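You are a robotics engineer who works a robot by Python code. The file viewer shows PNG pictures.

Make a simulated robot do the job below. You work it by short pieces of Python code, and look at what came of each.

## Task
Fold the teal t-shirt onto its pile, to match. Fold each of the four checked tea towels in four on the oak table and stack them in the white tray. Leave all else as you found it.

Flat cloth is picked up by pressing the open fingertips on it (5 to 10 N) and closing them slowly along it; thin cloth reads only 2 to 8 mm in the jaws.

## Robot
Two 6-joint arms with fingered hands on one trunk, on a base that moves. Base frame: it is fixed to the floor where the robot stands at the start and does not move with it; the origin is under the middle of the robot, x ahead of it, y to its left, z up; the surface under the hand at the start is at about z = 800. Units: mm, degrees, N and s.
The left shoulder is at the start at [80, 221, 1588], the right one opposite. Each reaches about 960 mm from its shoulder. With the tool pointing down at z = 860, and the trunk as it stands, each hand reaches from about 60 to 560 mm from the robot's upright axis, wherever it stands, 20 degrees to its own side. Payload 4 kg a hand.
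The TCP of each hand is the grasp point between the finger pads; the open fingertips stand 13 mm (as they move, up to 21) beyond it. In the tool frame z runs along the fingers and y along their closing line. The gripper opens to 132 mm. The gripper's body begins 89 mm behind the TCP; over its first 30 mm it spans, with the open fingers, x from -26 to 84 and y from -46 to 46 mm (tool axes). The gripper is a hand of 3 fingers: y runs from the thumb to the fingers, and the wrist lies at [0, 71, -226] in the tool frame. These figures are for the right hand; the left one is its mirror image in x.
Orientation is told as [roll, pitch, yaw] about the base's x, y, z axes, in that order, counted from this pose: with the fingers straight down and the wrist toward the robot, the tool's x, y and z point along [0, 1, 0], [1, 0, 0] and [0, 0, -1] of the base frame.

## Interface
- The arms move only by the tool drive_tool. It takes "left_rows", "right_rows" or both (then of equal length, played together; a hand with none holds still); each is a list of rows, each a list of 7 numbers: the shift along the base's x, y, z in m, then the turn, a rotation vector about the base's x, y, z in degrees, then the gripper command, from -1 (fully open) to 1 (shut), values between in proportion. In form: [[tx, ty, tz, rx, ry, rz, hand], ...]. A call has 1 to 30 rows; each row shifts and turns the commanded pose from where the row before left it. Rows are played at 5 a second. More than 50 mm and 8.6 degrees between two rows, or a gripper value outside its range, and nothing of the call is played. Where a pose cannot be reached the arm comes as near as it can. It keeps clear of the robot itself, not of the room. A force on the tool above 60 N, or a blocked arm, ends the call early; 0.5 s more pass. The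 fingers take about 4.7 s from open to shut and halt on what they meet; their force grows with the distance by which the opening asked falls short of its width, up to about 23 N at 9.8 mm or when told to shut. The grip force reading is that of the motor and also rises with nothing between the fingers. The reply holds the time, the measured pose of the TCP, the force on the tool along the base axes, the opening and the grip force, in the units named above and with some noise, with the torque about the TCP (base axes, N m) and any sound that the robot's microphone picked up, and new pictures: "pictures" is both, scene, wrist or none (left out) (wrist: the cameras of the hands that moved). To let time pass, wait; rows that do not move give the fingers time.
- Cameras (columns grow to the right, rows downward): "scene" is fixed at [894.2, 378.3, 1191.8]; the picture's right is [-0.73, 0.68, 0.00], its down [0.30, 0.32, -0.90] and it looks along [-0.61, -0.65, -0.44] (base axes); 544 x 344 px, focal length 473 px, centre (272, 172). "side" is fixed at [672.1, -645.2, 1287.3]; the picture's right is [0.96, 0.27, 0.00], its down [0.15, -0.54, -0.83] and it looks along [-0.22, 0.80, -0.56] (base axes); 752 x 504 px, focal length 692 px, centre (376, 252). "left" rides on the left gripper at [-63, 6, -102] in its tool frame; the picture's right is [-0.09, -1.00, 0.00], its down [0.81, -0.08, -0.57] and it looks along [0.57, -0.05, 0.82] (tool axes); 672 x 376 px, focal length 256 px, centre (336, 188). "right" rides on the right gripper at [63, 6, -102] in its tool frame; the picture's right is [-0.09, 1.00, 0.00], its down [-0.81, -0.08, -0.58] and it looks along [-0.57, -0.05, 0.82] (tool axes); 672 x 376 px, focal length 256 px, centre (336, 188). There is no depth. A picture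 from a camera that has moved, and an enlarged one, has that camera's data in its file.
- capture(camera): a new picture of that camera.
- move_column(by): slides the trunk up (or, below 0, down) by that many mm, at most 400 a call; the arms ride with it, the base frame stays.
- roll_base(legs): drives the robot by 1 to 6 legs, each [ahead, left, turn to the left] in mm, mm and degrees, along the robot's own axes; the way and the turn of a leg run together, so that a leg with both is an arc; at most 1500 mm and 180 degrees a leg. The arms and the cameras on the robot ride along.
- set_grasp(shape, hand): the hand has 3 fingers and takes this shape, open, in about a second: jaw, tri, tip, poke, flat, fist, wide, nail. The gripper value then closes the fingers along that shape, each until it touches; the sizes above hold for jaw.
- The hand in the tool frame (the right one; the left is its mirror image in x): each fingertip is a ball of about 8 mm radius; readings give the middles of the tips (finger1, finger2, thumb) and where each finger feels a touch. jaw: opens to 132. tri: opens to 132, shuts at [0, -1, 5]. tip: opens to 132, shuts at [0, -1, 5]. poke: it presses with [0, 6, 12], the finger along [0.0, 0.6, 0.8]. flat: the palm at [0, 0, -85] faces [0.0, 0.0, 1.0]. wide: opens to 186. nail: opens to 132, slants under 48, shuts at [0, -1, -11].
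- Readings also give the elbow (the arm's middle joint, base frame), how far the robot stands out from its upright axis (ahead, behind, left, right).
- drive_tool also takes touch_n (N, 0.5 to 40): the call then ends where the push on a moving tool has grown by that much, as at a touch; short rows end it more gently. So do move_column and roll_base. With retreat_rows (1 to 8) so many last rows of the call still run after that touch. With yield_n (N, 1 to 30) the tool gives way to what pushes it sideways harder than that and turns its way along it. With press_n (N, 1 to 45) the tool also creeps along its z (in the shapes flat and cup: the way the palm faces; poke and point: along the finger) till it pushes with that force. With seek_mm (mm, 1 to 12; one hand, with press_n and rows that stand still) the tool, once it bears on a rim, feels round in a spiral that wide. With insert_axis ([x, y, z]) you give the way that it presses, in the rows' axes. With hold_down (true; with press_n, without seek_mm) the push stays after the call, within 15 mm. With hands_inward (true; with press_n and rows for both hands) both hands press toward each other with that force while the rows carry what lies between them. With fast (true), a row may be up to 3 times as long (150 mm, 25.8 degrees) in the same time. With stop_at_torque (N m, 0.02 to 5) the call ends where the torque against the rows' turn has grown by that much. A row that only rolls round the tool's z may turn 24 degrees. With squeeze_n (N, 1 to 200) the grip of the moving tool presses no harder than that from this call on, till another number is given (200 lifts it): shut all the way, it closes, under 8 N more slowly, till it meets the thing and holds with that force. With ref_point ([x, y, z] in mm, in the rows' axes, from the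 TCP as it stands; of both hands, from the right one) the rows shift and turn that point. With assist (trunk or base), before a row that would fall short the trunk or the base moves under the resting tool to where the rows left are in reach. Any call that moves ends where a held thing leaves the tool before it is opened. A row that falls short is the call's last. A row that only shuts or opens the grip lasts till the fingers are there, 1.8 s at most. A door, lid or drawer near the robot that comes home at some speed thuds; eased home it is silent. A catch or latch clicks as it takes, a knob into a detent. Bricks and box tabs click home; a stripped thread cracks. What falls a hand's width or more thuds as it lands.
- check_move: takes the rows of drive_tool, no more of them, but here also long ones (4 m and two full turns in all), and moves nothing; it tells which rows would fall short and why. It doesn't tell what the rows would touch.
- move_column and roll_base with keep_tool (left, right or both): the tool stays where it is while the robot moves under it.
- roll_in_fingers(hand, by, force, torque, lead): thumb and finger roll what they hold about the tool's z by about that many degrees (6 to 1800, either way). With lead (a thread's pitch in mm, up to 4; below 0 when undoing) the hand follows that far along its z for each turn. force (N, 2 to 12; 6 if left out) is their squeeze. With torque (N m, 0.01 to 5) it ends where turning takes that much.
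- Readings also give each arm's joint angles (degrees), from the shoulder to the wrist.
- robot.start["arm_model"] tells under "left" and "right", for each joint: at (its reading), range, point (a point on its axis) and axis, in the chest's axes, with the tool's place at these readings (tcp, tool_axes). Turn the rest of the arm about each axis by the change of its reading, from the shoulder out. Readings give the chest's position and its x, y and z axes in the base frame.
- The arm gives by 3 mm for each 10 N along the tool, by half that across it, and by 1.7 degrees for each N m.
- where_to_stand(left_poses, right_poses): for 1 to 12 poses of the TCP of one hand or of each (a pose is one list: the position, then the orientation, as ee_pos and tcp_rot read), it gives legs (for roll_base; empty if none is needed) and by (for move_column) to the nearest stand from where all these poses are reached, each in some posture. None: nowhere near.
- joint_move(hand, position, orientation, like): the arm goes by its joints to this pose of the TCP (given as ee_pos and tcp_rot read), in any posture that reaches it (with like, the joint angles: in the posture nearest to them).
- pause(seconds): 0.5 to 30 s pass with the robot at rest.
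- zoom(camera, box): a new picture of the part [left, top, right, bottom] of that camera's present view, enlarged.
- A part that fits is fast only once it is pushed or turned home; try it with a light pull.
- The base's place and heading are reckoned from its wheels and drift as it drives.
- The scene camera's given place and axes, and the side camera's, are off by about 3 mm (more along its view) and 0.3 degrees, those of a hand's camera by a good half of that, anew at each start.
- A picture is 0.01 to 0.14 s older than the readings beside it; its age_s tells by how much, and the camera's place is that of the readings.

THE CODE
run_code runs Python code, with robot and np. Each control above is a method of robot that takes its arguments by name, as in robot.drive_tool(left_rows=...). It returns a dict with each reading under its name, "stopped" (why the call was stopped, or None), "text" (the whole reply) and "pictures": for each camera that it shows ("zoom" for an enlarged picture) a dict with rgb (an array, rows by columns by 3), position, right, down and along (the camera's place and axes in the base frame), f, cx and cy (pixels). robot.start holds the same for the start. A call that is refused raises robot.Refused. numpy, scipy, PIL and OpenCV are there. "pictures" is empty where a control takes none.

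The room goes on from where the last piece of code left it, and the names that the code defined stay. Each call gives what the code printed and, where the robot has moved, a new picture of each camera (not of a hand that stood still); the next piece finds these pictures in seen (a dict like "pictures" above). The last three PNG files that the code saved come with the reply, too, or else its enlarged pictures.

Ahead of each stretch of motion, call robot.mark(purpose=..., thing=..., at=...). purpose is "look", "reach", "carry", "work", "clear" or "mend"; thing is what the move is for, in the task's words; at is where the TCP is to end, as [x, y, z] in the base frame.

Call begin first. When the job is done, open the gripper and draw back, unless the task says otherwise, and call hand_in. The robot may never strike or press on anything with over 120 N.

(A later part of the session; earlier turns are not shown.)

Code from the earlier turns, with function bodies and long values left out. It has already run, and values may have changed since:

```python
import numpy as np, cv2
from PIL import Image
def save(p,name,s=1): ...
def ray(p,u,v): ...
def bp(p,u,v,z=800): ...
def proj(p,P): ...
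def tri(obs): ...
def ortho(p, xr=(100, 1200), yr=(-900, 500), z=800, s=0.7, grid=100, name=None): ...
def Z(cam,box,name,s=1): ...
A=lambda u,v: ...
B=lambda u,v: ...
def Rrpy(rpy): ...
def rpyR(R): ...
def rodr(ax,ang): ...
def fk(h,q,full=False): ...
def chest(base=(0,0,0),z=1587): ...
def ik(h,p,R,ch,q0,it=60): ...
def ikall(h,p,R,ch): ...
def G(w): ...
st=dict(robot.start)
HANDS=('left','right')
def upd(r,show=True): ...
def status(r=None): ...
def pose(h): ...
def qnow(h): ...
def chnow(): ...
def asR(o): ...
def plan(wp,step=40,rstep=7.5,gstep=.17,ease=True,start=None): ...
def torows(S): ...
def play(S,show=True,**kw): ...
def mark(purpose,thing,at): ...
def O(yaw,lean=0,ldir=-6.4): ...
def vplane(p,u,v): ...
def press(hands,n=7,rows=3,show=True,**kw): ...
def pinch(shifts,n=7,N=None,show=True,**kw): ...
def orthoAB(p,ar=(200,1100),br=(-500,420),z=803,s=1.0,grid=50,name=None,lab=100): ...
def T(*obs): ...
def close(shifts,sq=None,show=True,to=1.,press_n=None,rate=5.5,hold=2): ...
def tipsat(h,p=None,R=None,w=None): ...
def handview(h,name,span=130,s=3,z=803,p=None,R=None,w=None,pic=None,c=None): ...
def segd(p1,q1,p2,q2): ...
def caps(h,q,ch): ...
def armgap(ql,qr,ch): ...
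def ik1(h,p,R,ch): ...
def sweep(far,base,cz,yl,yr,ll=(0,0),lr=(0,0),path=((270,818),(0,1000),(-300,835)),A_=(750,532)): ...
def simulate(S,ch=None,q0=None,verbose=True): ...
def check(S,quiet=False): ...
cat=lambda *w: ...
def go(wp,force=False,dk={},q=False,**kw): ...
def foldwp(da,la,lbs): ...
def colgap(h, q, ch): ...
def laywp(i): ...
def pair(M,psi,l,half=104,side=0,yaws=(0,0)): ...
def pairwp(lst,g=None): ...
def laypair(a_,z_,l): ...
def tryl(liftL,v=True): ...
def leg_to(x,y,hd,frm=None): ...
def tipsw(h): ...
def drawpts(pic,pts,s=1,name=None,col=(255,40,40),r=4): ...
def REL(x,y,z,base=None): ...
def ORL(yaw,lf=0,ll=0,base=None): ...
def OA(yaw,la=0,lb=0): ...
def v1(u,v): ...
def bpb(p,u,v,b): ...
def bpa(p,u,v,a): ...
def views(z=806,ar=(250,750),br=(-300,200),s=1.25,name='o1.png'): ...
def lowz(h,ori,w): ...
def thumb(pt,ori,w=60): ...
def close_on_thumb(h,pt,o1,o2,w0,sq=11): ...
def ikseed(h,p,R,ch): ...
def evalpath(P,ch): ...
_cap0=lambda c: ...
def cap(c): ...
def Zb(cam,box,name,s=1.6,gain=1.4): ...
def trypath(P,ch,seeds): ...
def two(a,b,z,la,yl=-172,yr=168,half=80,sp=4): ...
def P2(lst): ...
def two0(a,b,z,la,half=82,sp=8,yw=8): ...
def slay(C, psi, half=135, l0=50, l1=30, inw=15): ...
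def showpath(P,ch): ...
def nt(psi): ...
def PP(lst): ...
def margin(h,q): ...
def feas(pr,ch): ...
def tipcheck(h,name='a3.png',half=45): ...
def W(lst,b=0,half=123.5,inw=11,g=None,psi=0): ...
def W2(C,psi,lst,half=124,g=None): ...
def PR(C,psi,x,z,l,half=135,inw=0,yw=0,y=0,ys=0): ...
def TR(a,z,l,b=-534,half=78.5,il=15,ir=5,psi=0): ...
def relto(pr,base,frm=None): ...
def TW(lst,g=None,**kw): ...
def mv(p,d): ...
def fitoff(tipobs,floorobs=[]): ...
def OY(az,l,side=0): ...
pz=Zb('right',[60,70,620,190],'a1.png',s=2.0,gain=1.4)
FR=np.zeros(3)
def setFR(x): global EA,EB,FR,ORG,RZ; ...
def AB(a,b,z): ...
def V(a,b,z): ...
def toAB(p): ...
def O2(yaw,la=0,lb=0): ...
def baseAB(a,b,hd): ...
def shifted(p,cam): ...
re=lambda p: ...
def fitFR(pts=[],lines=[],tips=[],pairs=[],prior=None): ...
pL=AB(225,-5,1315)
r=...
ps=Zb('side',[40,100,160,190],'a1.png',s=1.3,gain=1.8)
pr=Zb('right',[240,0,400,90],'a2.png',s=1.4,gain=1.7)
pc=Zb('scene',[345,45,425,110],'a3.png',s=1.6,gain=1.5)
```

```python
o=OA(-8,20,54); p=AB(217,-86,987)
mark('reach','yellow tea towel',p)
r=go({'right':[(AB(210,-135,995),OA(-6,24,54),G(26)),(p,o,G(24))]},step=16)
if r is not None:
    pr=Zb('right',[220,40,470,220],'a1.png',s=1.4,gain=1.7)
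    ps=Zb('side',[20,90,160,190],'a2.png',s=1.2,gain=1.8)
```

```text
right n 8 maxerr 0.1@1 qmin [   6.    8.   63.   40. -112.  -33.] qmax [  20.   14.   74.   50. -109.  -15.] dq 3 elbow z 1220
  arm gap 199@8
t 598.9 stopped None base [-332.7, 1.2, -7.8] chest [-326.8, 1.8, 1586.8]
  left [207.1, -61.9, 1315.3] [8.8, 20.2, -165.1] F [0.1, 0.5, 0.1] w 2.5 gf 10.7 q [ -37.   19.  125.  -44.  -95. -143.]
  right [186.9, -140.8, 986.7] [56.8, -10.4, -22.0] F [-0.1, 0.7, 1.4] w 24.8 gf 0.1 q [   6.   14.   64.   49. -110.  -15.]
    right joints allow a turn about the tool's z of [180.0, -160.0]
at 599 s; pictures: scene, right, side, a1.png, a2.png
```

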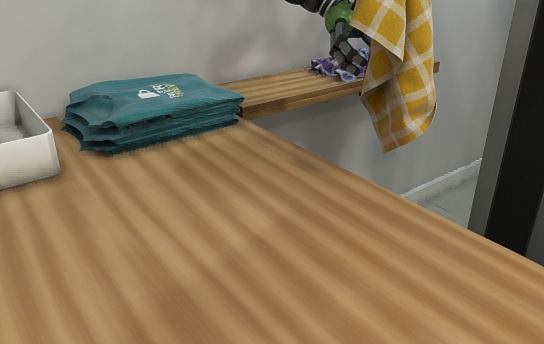

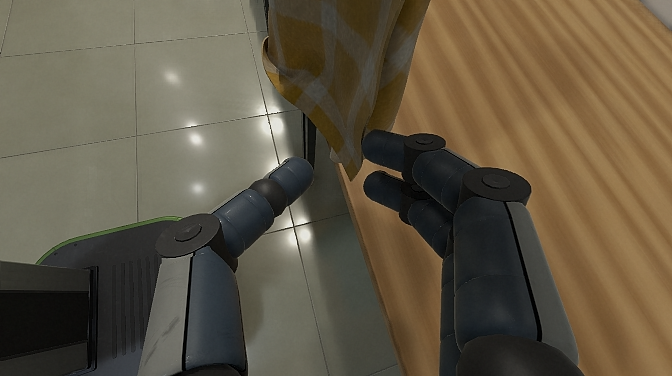

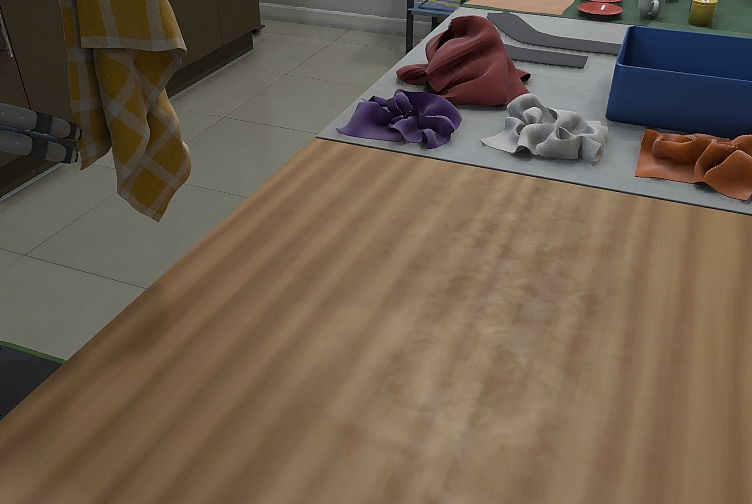

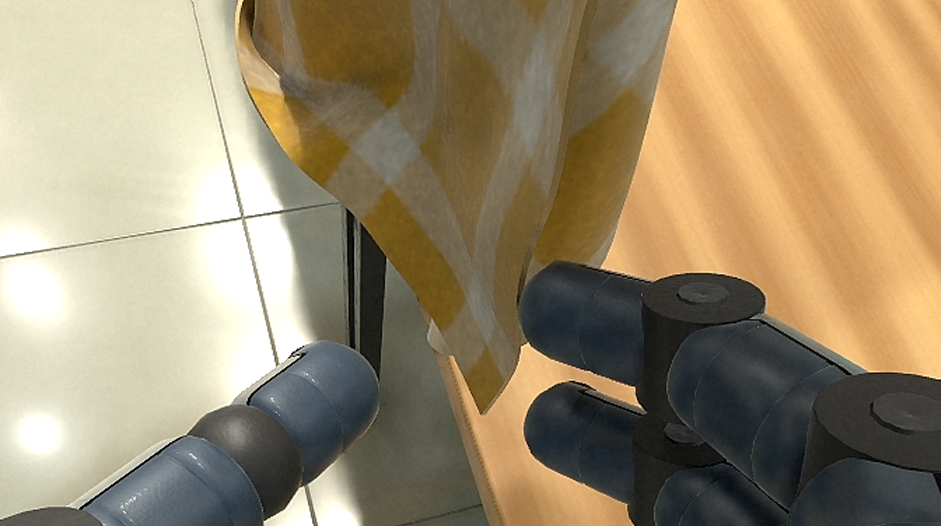

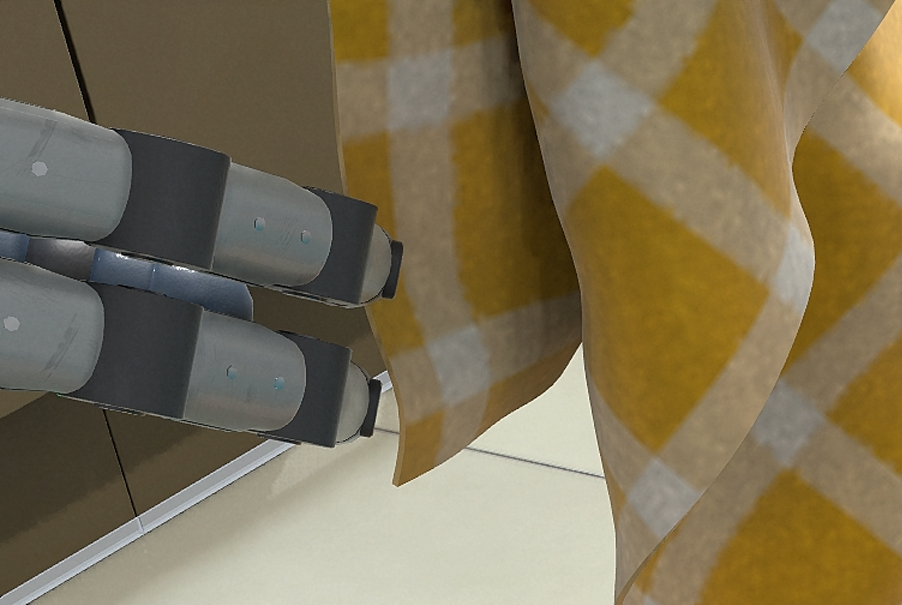

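```python
print('C',T((ps,397,486),(pr,484,415)),'edge',T((ps,385,360),(pr,521,345)),'cross',T((ps,460,365),(pr,483,325)))
print([toAB(t).round(1) for t in tipsat('right')]); print(proj(ps,np.array(tipsat('right')))[0].round())
```

```text
C (array([225. , -87.5, 959.3]), [(24.5, -19.2), (-6.8, 25.5)]) edge (array([228.2, -86.1, 983.3]), [(23.5, -22.7), (-7.6, 31.5)]) cross (array([227.6, -73.4, 974.4]), [(10.5, -10.3), (-3.2, 13.4)])
[array([237.9, -80.6, 997.7]), array([238.4, -94.2, 977.9]), array([197.4, -78.6, 980.7])]
[[458. 254.]
 [431. 397.]
 [299. 304.]]
at 599 s; pictures: none, as the robot has not moved
```

```python
tp=tipsat('right')
pc=Zb('scene',[325,30,405,95],'a3.png',s=1.6,gain=1.5)
print(proj(pc,np.array(tp))[0].round())
fitFR(tips=[(ps,tp[0],(352,255)),(ps,tp[1],(327,397))],lines=[(pz,(52,250),802,'a',260),(pz,(1100,366),802,'a',255),(pz,(52,250),802,'b',367)])
ps=re(ps); pc=re(pc)
print(proj(pc,np.array(tp))[0].round())
print('C',T((ps,397,486),(pr,484,415)),'edge',T((ps,385,360),(pr,521,345)),'cross',T((ps,460,365),(pr,483,325)))
print([toAB(t).round(1) for t in tp])
```

```text
[[414. 291.]
 [356. 374.]
 [549. 346.]]
FR [ -3.3 -16.6  -1.9] res [ -7.3 -11.5  -8.8   5.6   3.4   4.8   4. ]
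[[418. 276.]
 [361. 357.]
 [552. 331.]]
C (array([219.1, -89.2, 954.7]), [(-3.5, 3.0), (0.8, -3.4)]) edge (array([222.7, -87.3, 978.6]), [(-0.7, 0.8), (0.1, -0.7)]) cross (array([221.9, -74.1, 969.3]), [(-12.5, 12.6), (3.4, -14.9)])
[array([227.4, -89.6, 997.7]), array([ 227.8, -103.2,  977.9]), array([186.9, -87.3, 980.7])]
at 600 s; pictures: a3.png
```

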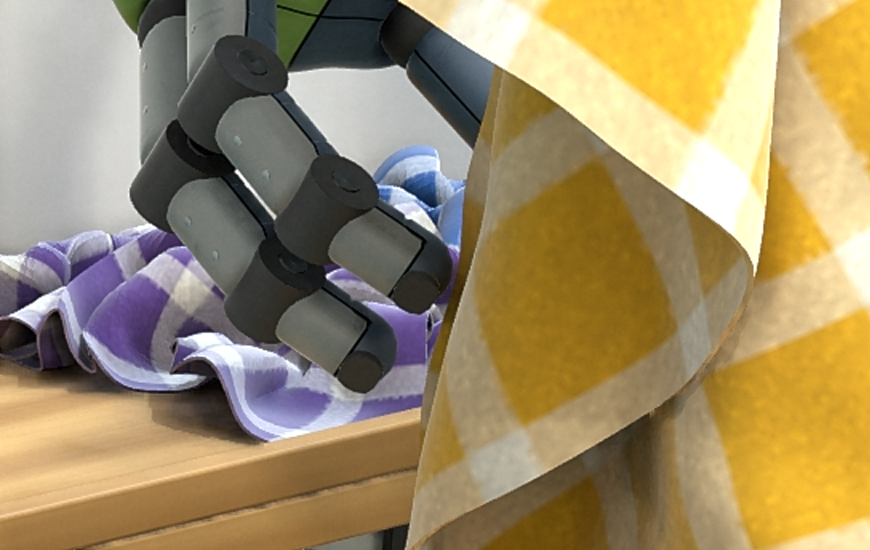

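```python
p=AB(219,-76,981); o=OA(-8,20,54)
r=go({'right':[(AB(218,-103,984),o,G(32)),(p,o,G(32))]},step=10,q=True)
pr=Zb('right',[220,40,470,220],'a1.png',s=1.4,gain=1.7)
ps=Zb('side',[30,90,170,190],'a2.png',s=1.2,gain=1.8)
```

```text
t 601.4 stopped None base [-332.7, 1.2, -7.8] chest [-326.7, 1.9, 1586.8]
  left [207.3, -61.6, 1315.4] [8.8, 20.2, -165.1] F [-0.2, 0.1, -0.2] w 2.5 gf 11.1 q [ -37.   19.  125.  -44.  -95. -143.]
  right [202.5, -123.0, 981.4] [56.8, -10.4, -22.0] F [0.5, 0.5, 1.0] w 32.2 gf 0.0 q [   3.   16.   60.   50. -106.  -15.]
    right joints allow a turn about the tool's z of [180.0, -160.0]
at 602 s; pictures: scene, right, side, a1.png, a2.png
```

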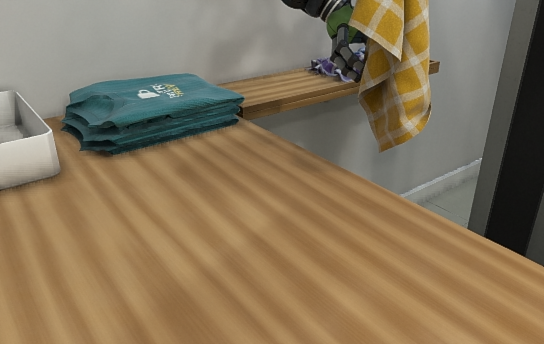

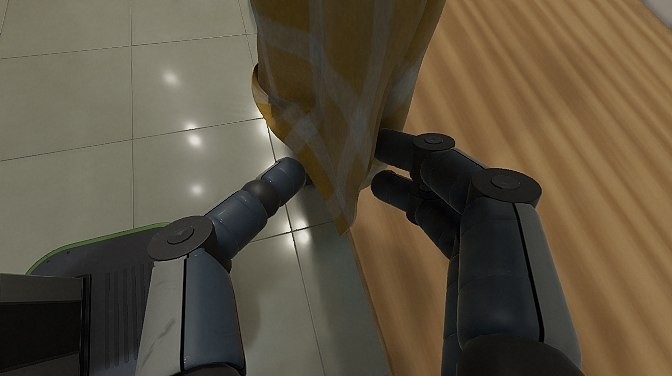

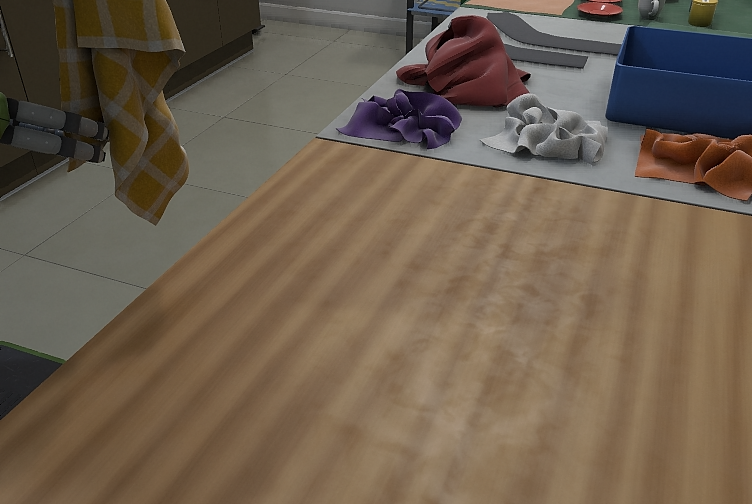

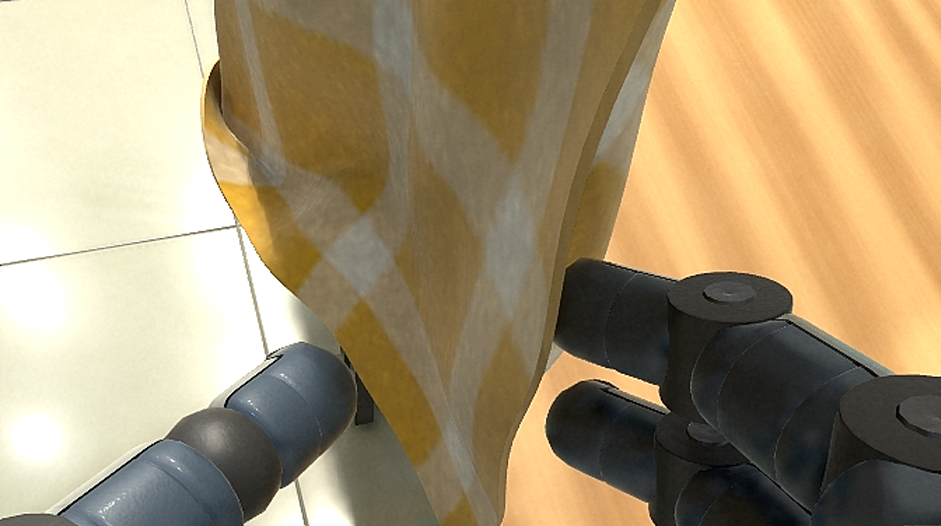

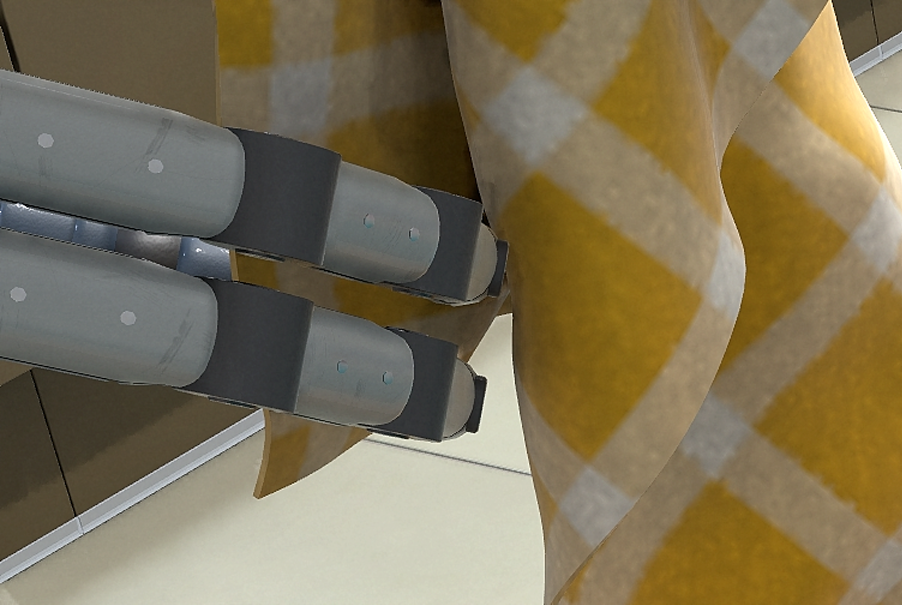

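```python
Cc,e=T((ps,258,498),(cap('right'),340,236)); print(Cc,e)
cur=toAB(pose('right')[0]); tgt=Cc+np.array([1,21,27]); sh=np.clip(tgt-cur,-14,14); print(cur,sh)
r=close({'right':V(*sh)},sq=11)
pr=Zb('right',[220,40,470,260],'a1.png',s=1.3,gain=1.7)
```

```text
[ 215.  -101.2  958.1] [(0.5, -0.0), (-0.0, 0.2)]
[219.  -75.6 981.4] [-3.  -4.6  3.7]
t 604.2 stopped None base [-332.7, 1.2, -7.8] chest [-326.7, 1.9, 1586.8]
  left [207.3, -61.6, 1315.4] [8.8, 20.2, -165.1] F [0.3, 0.2, 0.1] w 2.5 gf 10.6 q [ -37.   19.  125.  -44.  -95. -143.]
  right [198.9, -127.4, 984.5] [56.8, -10.4, -22.0] F [0.3, 1.2, 1.3] w 0.0 gf 4.2 q [   4.   15.   62.   50. -107.  -14.]
    left_mean force [-0.04, 0.31, 0.1]
    right_mean force [0.22, 1.37, 1.13]
    right joints allow a turn about the tool's z of [180.0, -160.0]
  tips right [[12.1, 5.2, 5.4], [-11.8, 4.9, 7.0], [-0.6, -8.2, 6.0]]
at 604 s; pictures: scene, right, side, a1.png
```

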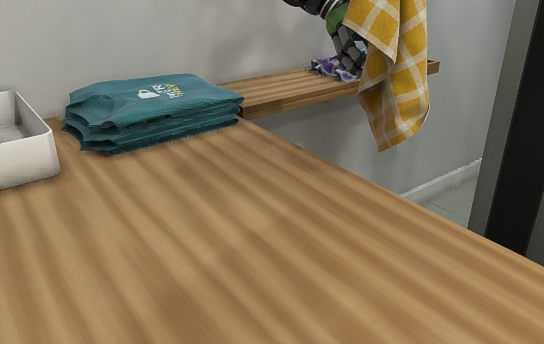

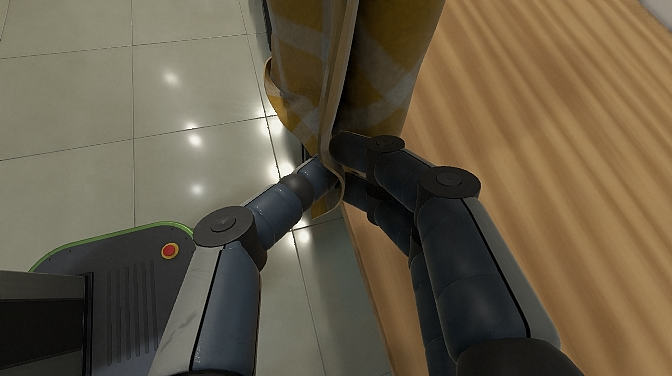

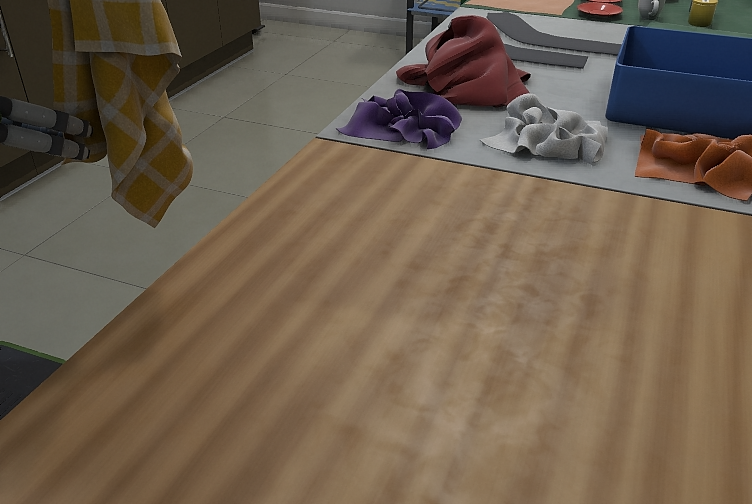

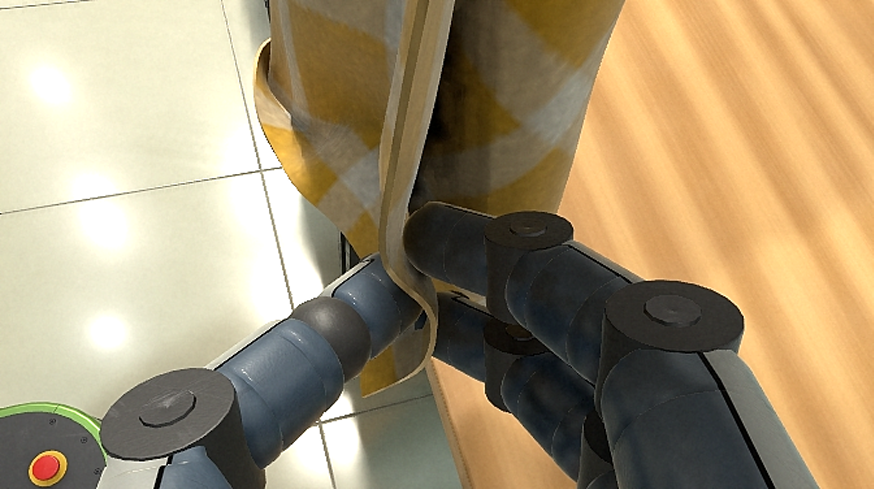

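```python
r=robot.drive_tool(right_rows=[[0,0,0,0,0,0,1.]],squeeze_n=11); upd(r,False)
mark('work','yellow tea towel',AB(160,-182,960))
r=go({'left':[(AB(180,70,1235),OA(-160,18,-3),None),(AB(160,170,1085),OA(-165,10,-8),None),(AB(160,182,960),OA(-168,6,-8),None)],
      'right':[(AB(180,-125,1010),OA(-5,30,42),None),(AB(160,-178,1015),OA(0,42,24),None),(AB(160,-182,960),OA(0,42,16),None)]},step=30)
pc=Zb('scene',[290,0,544,220],'a2.png',s=2.0,gain=1.5)
```

```text
left n 16 maxerr 0.0@0 qmin [ -37.  -11.  100.  -43.  -94. -165.] qmax [   0.   20.  132.   -2.  -46. -143.] dq 5 elbow z 1210
right n 16 maxerr 0.2@16 qmin [   0.  -11.   60.   15. -108.  -15.] qmax [  7.  16. 107.  50. -87.  -6.] dq 8 elbow z 1210
  arm gap 194@3
t 610.0 stopped None base [-332.7, 1.2, -7.8] chest [-328.2, 3.1, 1586.8]
  left [181.1, 140.9, 959.9] [8.7, 4.2, -175.9] F [-0.6, -1.5, 0.4] w 2.5 gf 11.1 q [   0.  -10.  101.   -2.  -46. -164.]
  right [128.6, -218.7, 960.3] [19.9, -41.3, -15.7] F [0.1, 2.6, 1.0] w 0.0 gf 11.2 q [  0. -11. 100.  15. -87.  -6.]
    left joints allow a turn about the tool's z of [0.0, -120.0]
    right joints allow a turn about the tool's z of [170.0, -160.0]
at 610 s; pictures: scene, right, left, side, a2.png
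```

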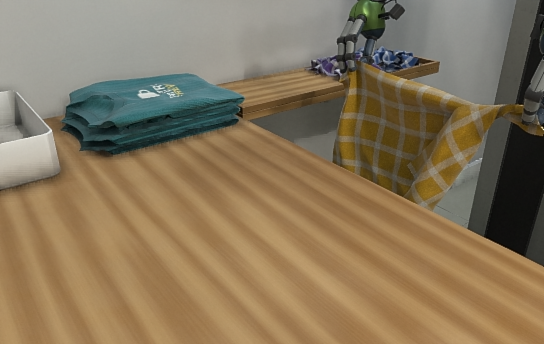

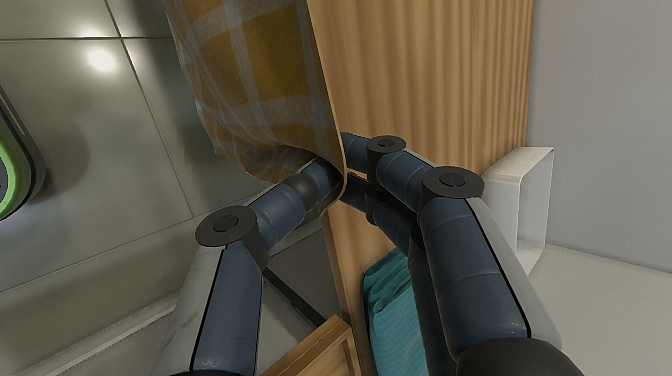

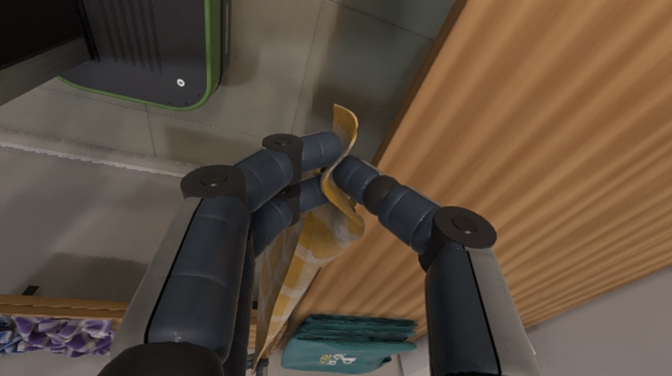

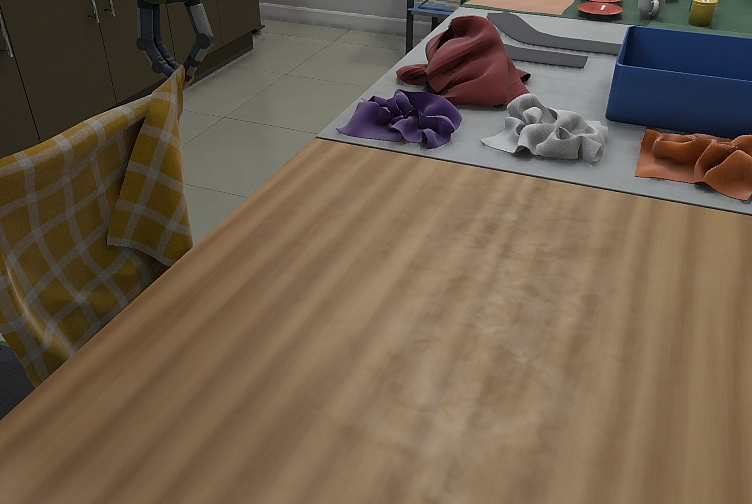

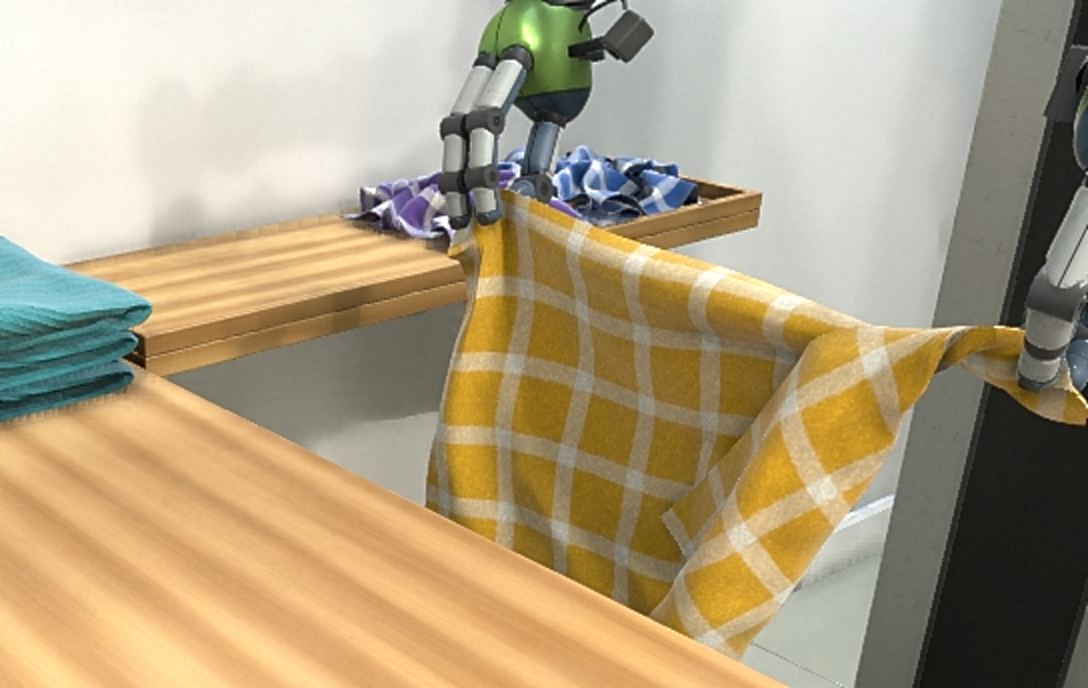

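```python
mark('mend','yellow tea towel',AB(150,182,930))
L=[(AB(150,165,935),OA(-120,8,-4),None),(AB(145,155,915),OA(-60,14,0),None),(AB(140,155,905),OA(0,16,0),None),(AB(145,155,915),OA(60,12,0),None),(AB(150,165,930),OA(110,8,0),None),(AB(155,178,935),OA(140,6,-4),None)]
R=[(AB(155,-182,z),OA(0,42,16),None) for z in (950,940,935,935,935,935)]
r=go({'left':L,'right':R},step=30,rstep=8.4)
pc=Zb('scene',[290,0,544,220],'a2.png',s=2.0,gain=1.5)
```

```text
left n 38 maxerr 0.0@3 qmin [ -16.  -10.   80.  -40. -108. -164.] qmax [  7.   4. 100.  42. -46. 119.] dq 15 elbow z 1210
right n 38 maxerr 0.1@21 qmin [  0. -11.  95.  15. -87.  -7.] qmax [  0. -11.  99.  15. -83.  -6.] dq 0 elbow z 1212
  arm gap 165@12
t 619.2 stopped None base [-332.7, 1.2, -7.8] chest [-328.2, 3.1, 1586.8]
  left [174.8, 137.4, 934.8] [-0.8, 7.1, 131.6] F [0.1, -0.1, 0.2] w 2.7 gf 10.7 q [  7.  -8.  94.  40. -57. 118.]
  right [123.8, -219.4, 934.7] [19.2, -41.3, -15.6] F [-0.4, 1.5, 0.1] w 0.0 gf 10.4 q [  0. -11.  96.  15. -83.  -6.]
    left joints allow a turn about the tool's z of [100.0, -30.0]
    right joints allow a turn about the tool's z of [170.0, -160.0]
at 619 s; pictures: scene, right, left, side, a2.png
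```

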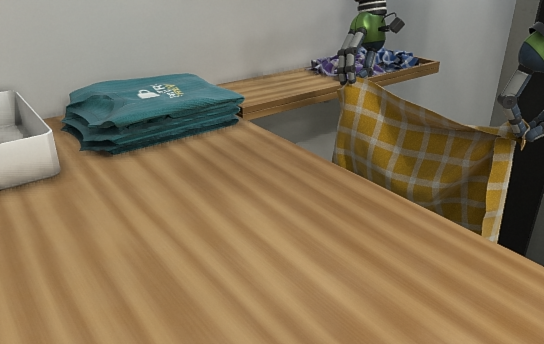

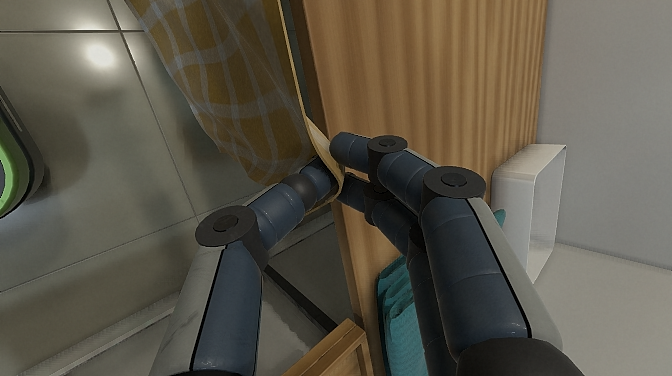

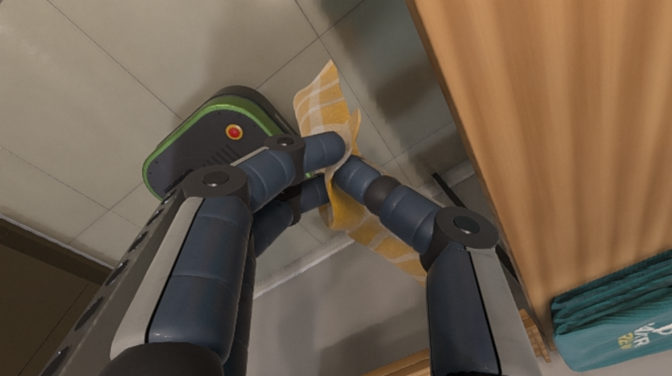

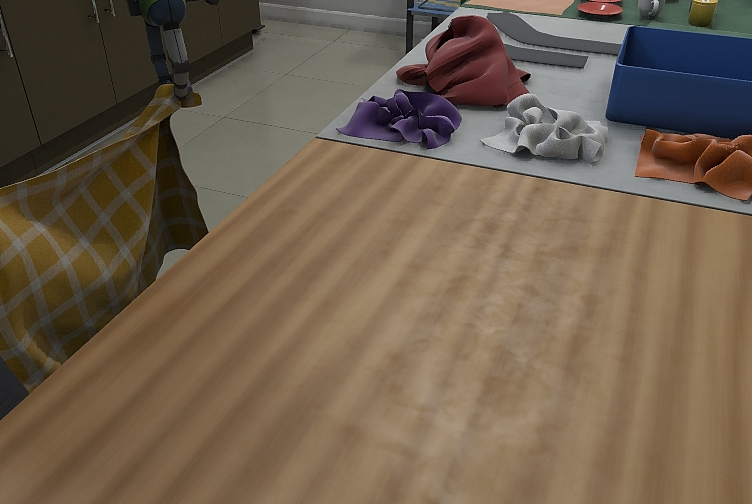

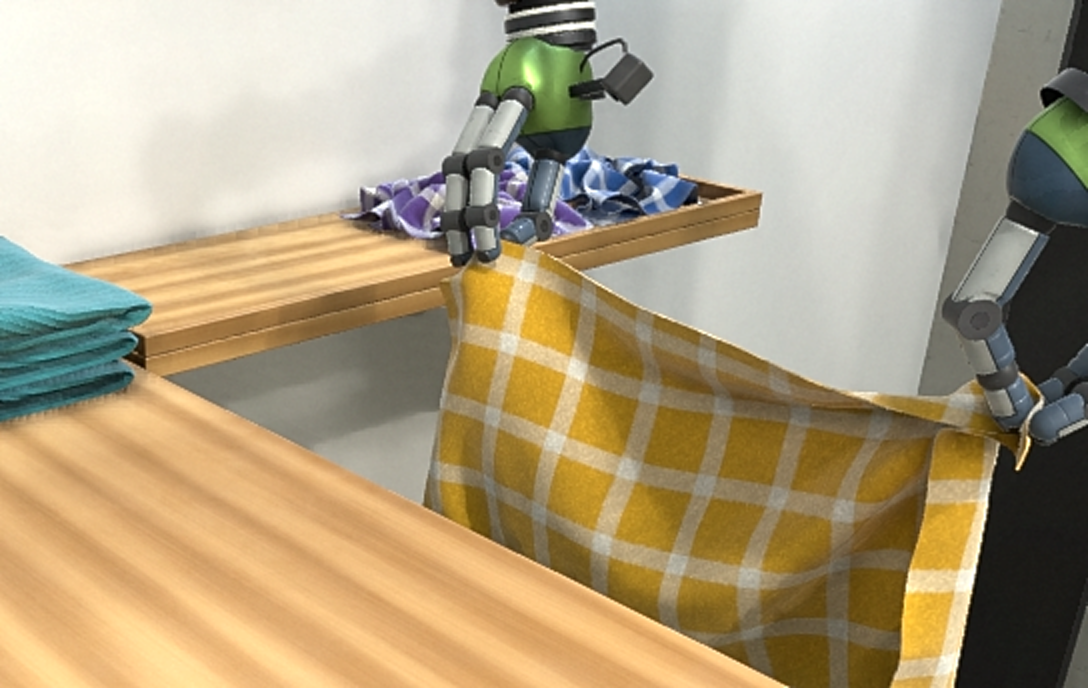

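```python
def SW(ca,b,z,far='right',half=128,ln=8,lf=8,lb=0):
    o={}
    for h in HANDS:
        s=1 if h==far else -1
        o[h]=(AB(ca+s*half,b,z),OA(90 if h=='left' else -90,lf if h==far else ln,lb))
    return o
for far in ('right','left'):
  for ca in (560,600):
    for cz in (1587,1530):
        ch=chest(baseAB(200,0,-6.4),cz); s=''
        for b,z,ln,lf,lb in ((0,816,8,8,0),(0,930,15,12,0),(0,1040,30,25,0),(100,1035,30,25,5),(0,930,18,14,12),(-110,830,10,10,15)):
            s+=' '+str(feas(SW(ca,b,z,far,ln=ln,lf=lf,lb=lb),ch))
        print(far,ca,cz,s)
```

```text
right 560 1587  (118, 127, 45) (115, 130, 36) (84, 112, 11) (103, 120, 15) (100, 124, 18) (68, 105, 15)
right 560 1530  (118, 131, 41) (97, 130, 26) (75, 117, 10) (101, 120, 5) (91, 124, 19) (22, 109, 15)
right 600 1587  (118, 115, 35) (113, 129, 39) (80, 131, 20) (103, 130, 16) (89, 134, 30) (81, 108, 23)
right 600 1530  (118, 120, 45) (93, 130, 28) (68, 131, 11) (98, 131, 6) (84, 134, 30) (27, 108, 22)
left 560 1587  (118, 126, 45) (116, 129, 36) (85, 113, 11) (44, 97, 6) (115, 131, 31) (117, 19, 23)
left 560 1530  (118, 129, 41) (97, 129, 26) (76, 117, 10) (26, 103, 10) (102, 132, 27) (117, 15, 31)
left 600 1587  (118, 114, 35) (113, 127, 39) (80, 130, 20) (40, 122, 19) (113, 121, 35) None
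left 600 1530  (118, 119, 45) (93, 129, 28) (68, 130, 11) (21, 123, 21) (99, 122, 29) (117, 25, 37)
at 619 s; pictures: none, as the robot has not moved
```

```python
mark('work','yellow tea towel',AB(730,-188,848))
r=go({'left':[(AB(185,186,885),OA(155,6,-5),None),(AB(215,188,850),OA(162,5,-5),None)],
      'right':[(AB(185,-186,885),OA(0,36,12),None),(AB(215,-188,850),OA(0,30,10),None)]},step=24)
if r is not None:
    b0=toAB([*st['robot x, y, heading'][:2],0]); print(b0)
    r=robot.roll_base(legs=[leg_to(*baseAB(200,b0[1],st['robot x, y, heading'][2]-FR[2]))]); upd(r)
    views(z=803,ar=(350,850),br=(-270,270),s=1.1)
```

```text
left n 6 maxerr 0.2@1 qmin [  5.  -7.  65.  37. -57. 119.] qmax [  7.   5.  93.  40. -33. 133.] dq 6 elbow z 1210
right n 6 maxerr 0.0@5 qmin [ -2. -11.  62.  10. -83.  -6.] qmax [  0.   9.  95.  15. -81.  -3.] dq 8 elbow z 1210
  arm gap 267@0
t 621.2 stopped None base [-332.7, 1.2, -7.8] chest [-327.4, 3.1, 1586.8]
  left [236.2, 137.6, 850.0] [3.4, 6.6, 153.9] F [-0.8, -2.1, 0.8] w 2.7 gf 11.2 q [  5.   4.  66.  37. -33. 133.]
  right [181.7, -232.9, 850.1] [11.4, -30.0, -11.4] F [0.1, 3.0, 0.1] w 0.0 gf 10.6 q [ -2.   8.  63.  10. -81.  -3.]
    left joints allow a turn about the tool's z of [330.0, -10.0]
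    right joints allow a turn about the tool's z of [170.0, -160.0]
[-328.5  -29.8    0. ]
t 625.2 stopped None base [220.0, -79.5, -8.5] chest [221.2, -79.8, 1586.8]
  left [787.2, 48.7, 850.9] [3.3, 6.6, 153.2] F [-0.4, -2.3, 0.2] w 2.7 gf 11.5 q [  5.   4.  66.  37. -33. 133.]
  right [728.9, -321.6, 850.6] [11.4, -30.0, -12.1] F [-0.1, 3.1, 0.0] w 0.0 gf 11.3 q [ -2.   8.  63.  10. -81.  -3.]
at 625 s; pictures: scene, right, left, side, o1.png
```

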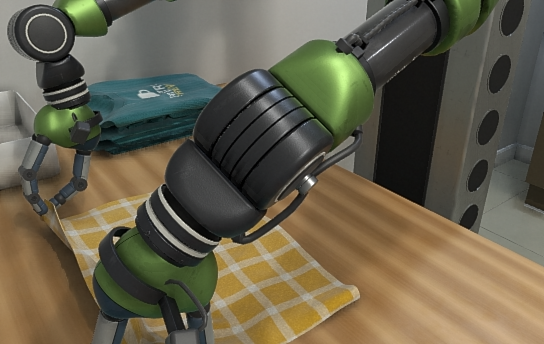

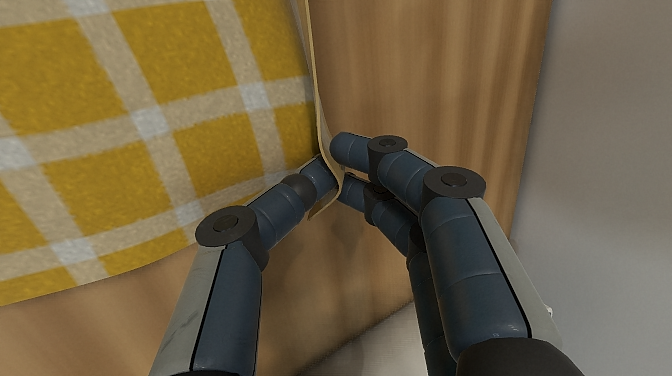

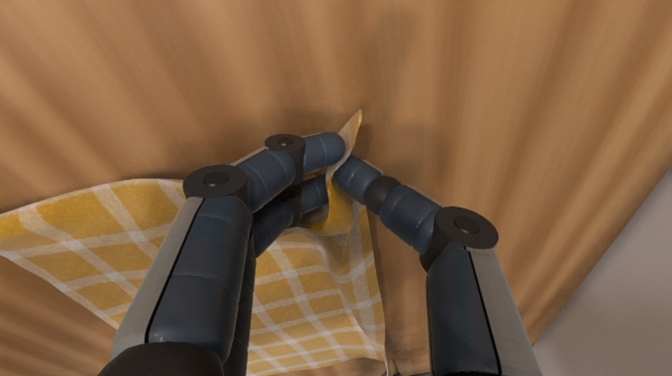

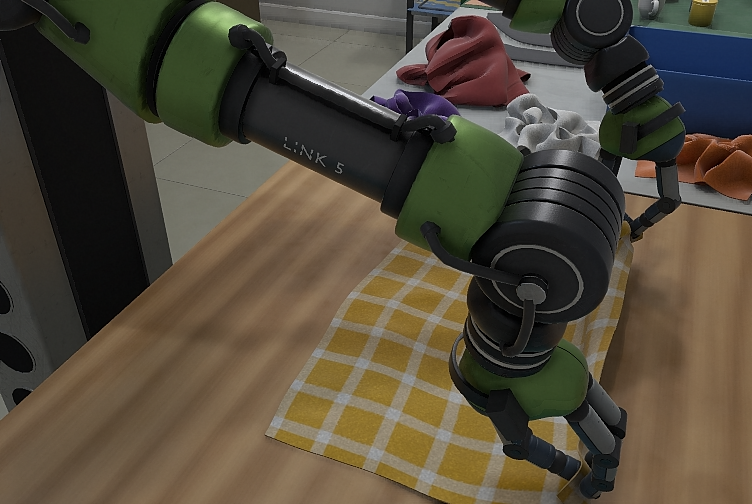

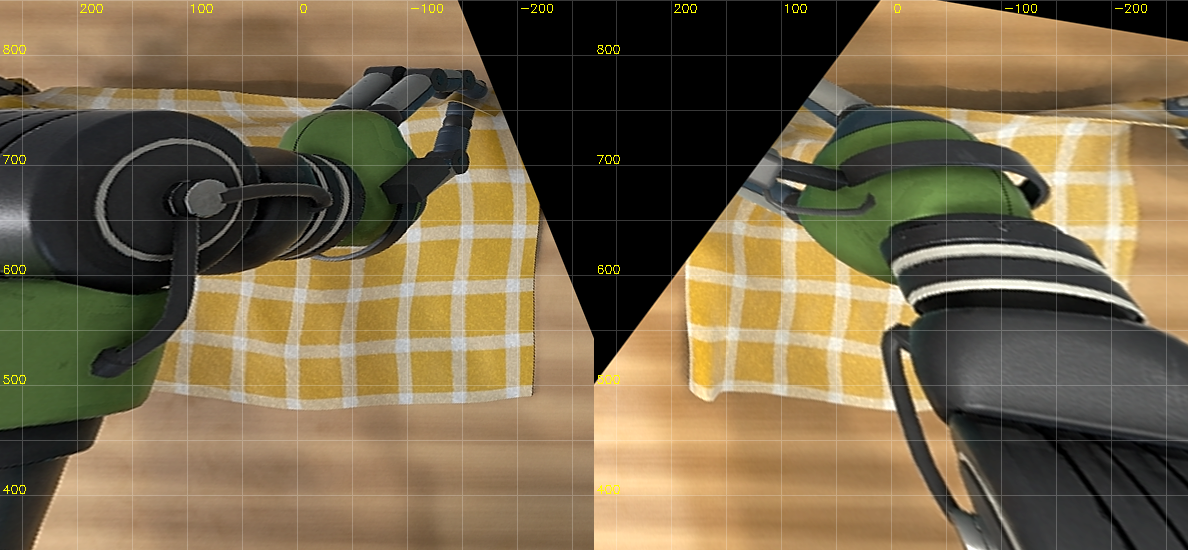

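```python
aL=toAB(pose('left')[0]); aR=toAB(pose('right')[0]); print(aL,aR)
r=go({'left':[(AB(aL[0]+20,aL[1],826),OA(162,6,-3),None)],'right':[(AB(aR[0]+18,aR[1],829),OA(0,32,6),None)]},step=14,q=True)
mark('clear','yellow tea towel',AB(aR[0]+30,aR[1],900))
r=go({'left':[(AB(aL[0]+24,aL[1]+2,827),None,G(26)),(AB(aL[0]+42,aL[1]+6,840),OA(160,8,-3),G(40)),(AB(aL[0]+20,aL[1]-10,905),OA(145,10,-3),G(50))],
      'right':[(AB(aR[0]+22,aR[1],831),OA(0,33,6),G(22)),(AB(aR[0]+52,aR[1]-3,848),OA(0,42,6),G(26)),(AB(aR[0]+40,aR[1]+10,910),OA(-15,36,6),G(45))]},step=16,gstep=.12)
views(z=803,ar=(420,880),br=(-270,270),s=1.1)
```

```text
[772.9 178.6 850.9] [ 768.5 -196.3  850.6]
t 626.6 stopped None base [220.1, -79.5, -8.5] chest [223.2, -79.9, 1586.8]
  left [807.3, 45.3, 825.4] [1.2, 6.6, 153.6] F [-0.3, -2.3, 0.5] w 2.7 gf 11.0 q [  3.   9.  55.  40. -26. 128.]
  right [747.8, -323.6, 828.8] [6.6, -32.0, -10.1] F [0.0, 3.1, 0.1] w 0.0 gf 10.8 q [ -4.  13.  54.   6. -74.   0.]
    left joints allow a turn about the tool's z of [80.0, 0.0]
    right joints allow a turn about the tool's z of [170.0, -170.0]
left n 11 maxerr 0.1@6 qmin [  3.   3.  53.  40. -44. 118.] qmax [  5.  12.  76.  44. -25. 128.] dq 6 elbow z 1215
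right n 11 maxerr 0.1@0 qmin [ -4.   8.  52.   6. -84.  -1.] qmax [ -3.  13.  72.  15. -65.  11.] dq 4 elbow z 1222
  arm gap 241@11
t 629.9 stopped None base [220.1, -79.5, -8.5] chest [223.2, -79.9, 1586.8]
  left [806.0, 36.3, 905.2] [-3.4, 10.1, 136.6] F [-0.5, -0.3, 0.0] w 49.7 gf 0.0 q [  5.   3.  77.  41. -44. 118.]
  right [769.6, -318.1, 910.0] [17.0, -32.9, -28.2] F [-0.6, 0.7, 0.0] w 44.6 gf 0.1 q [ -3.   8.  74.  15. -84.  11.]
    left joints allow a turn about the tool's z of [320.0, -30.0]
    right joints allow a turn about the tool's z of [140.0, -190.0]
at 630 s; pictures: scene, right, left, side, o1.png
```

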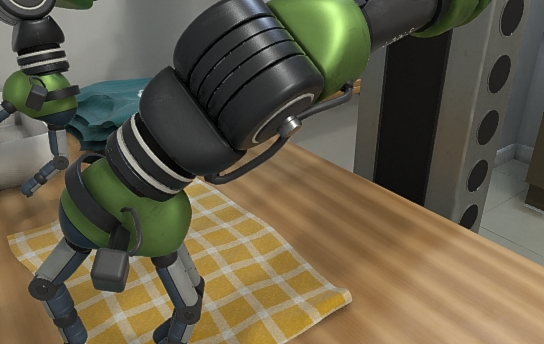

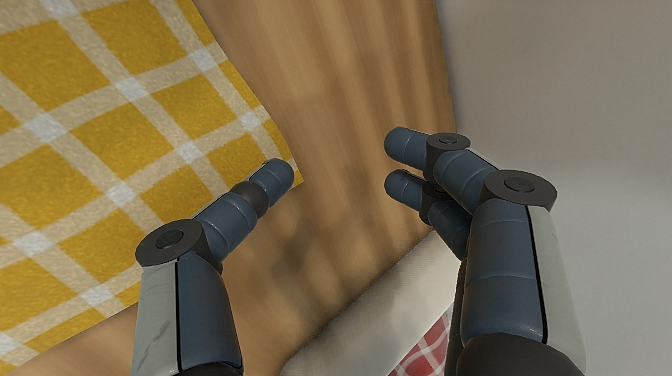

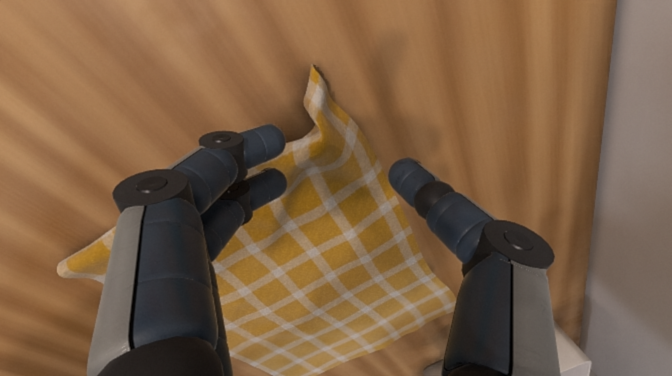

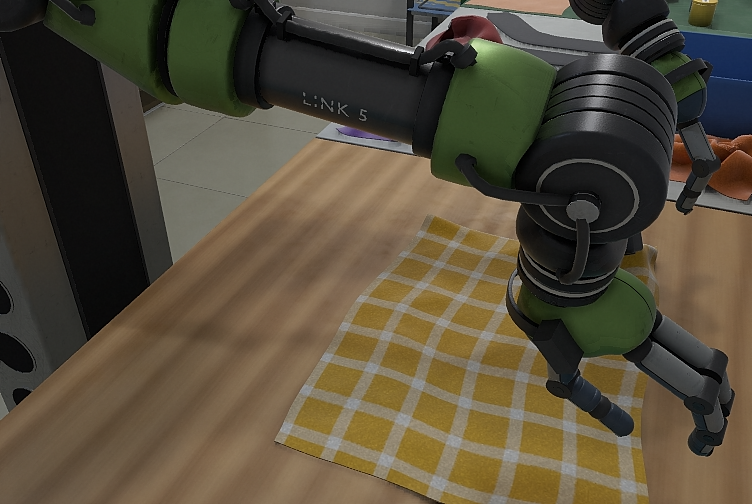

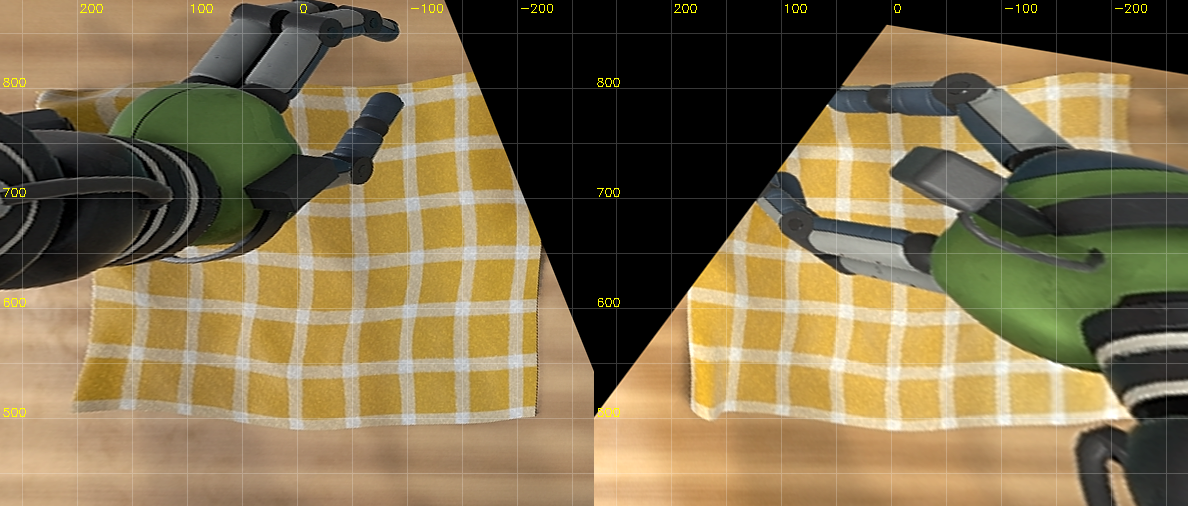

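```python
ims=[orthoAB(cap(c),z=803.5,ar=(460,860),br=br,s=1.6) for c,br in (('left',(-110,250)),('right',(-270,90)))]
Image.fromarray(np.hstack(ims)).save('o1.png')
pc=Zb('scene',[200,220,370,344],'a1.png',s=1.6,gain=1.4)
```

```text
at 630 s; pictures: o1.png, a1.png
```

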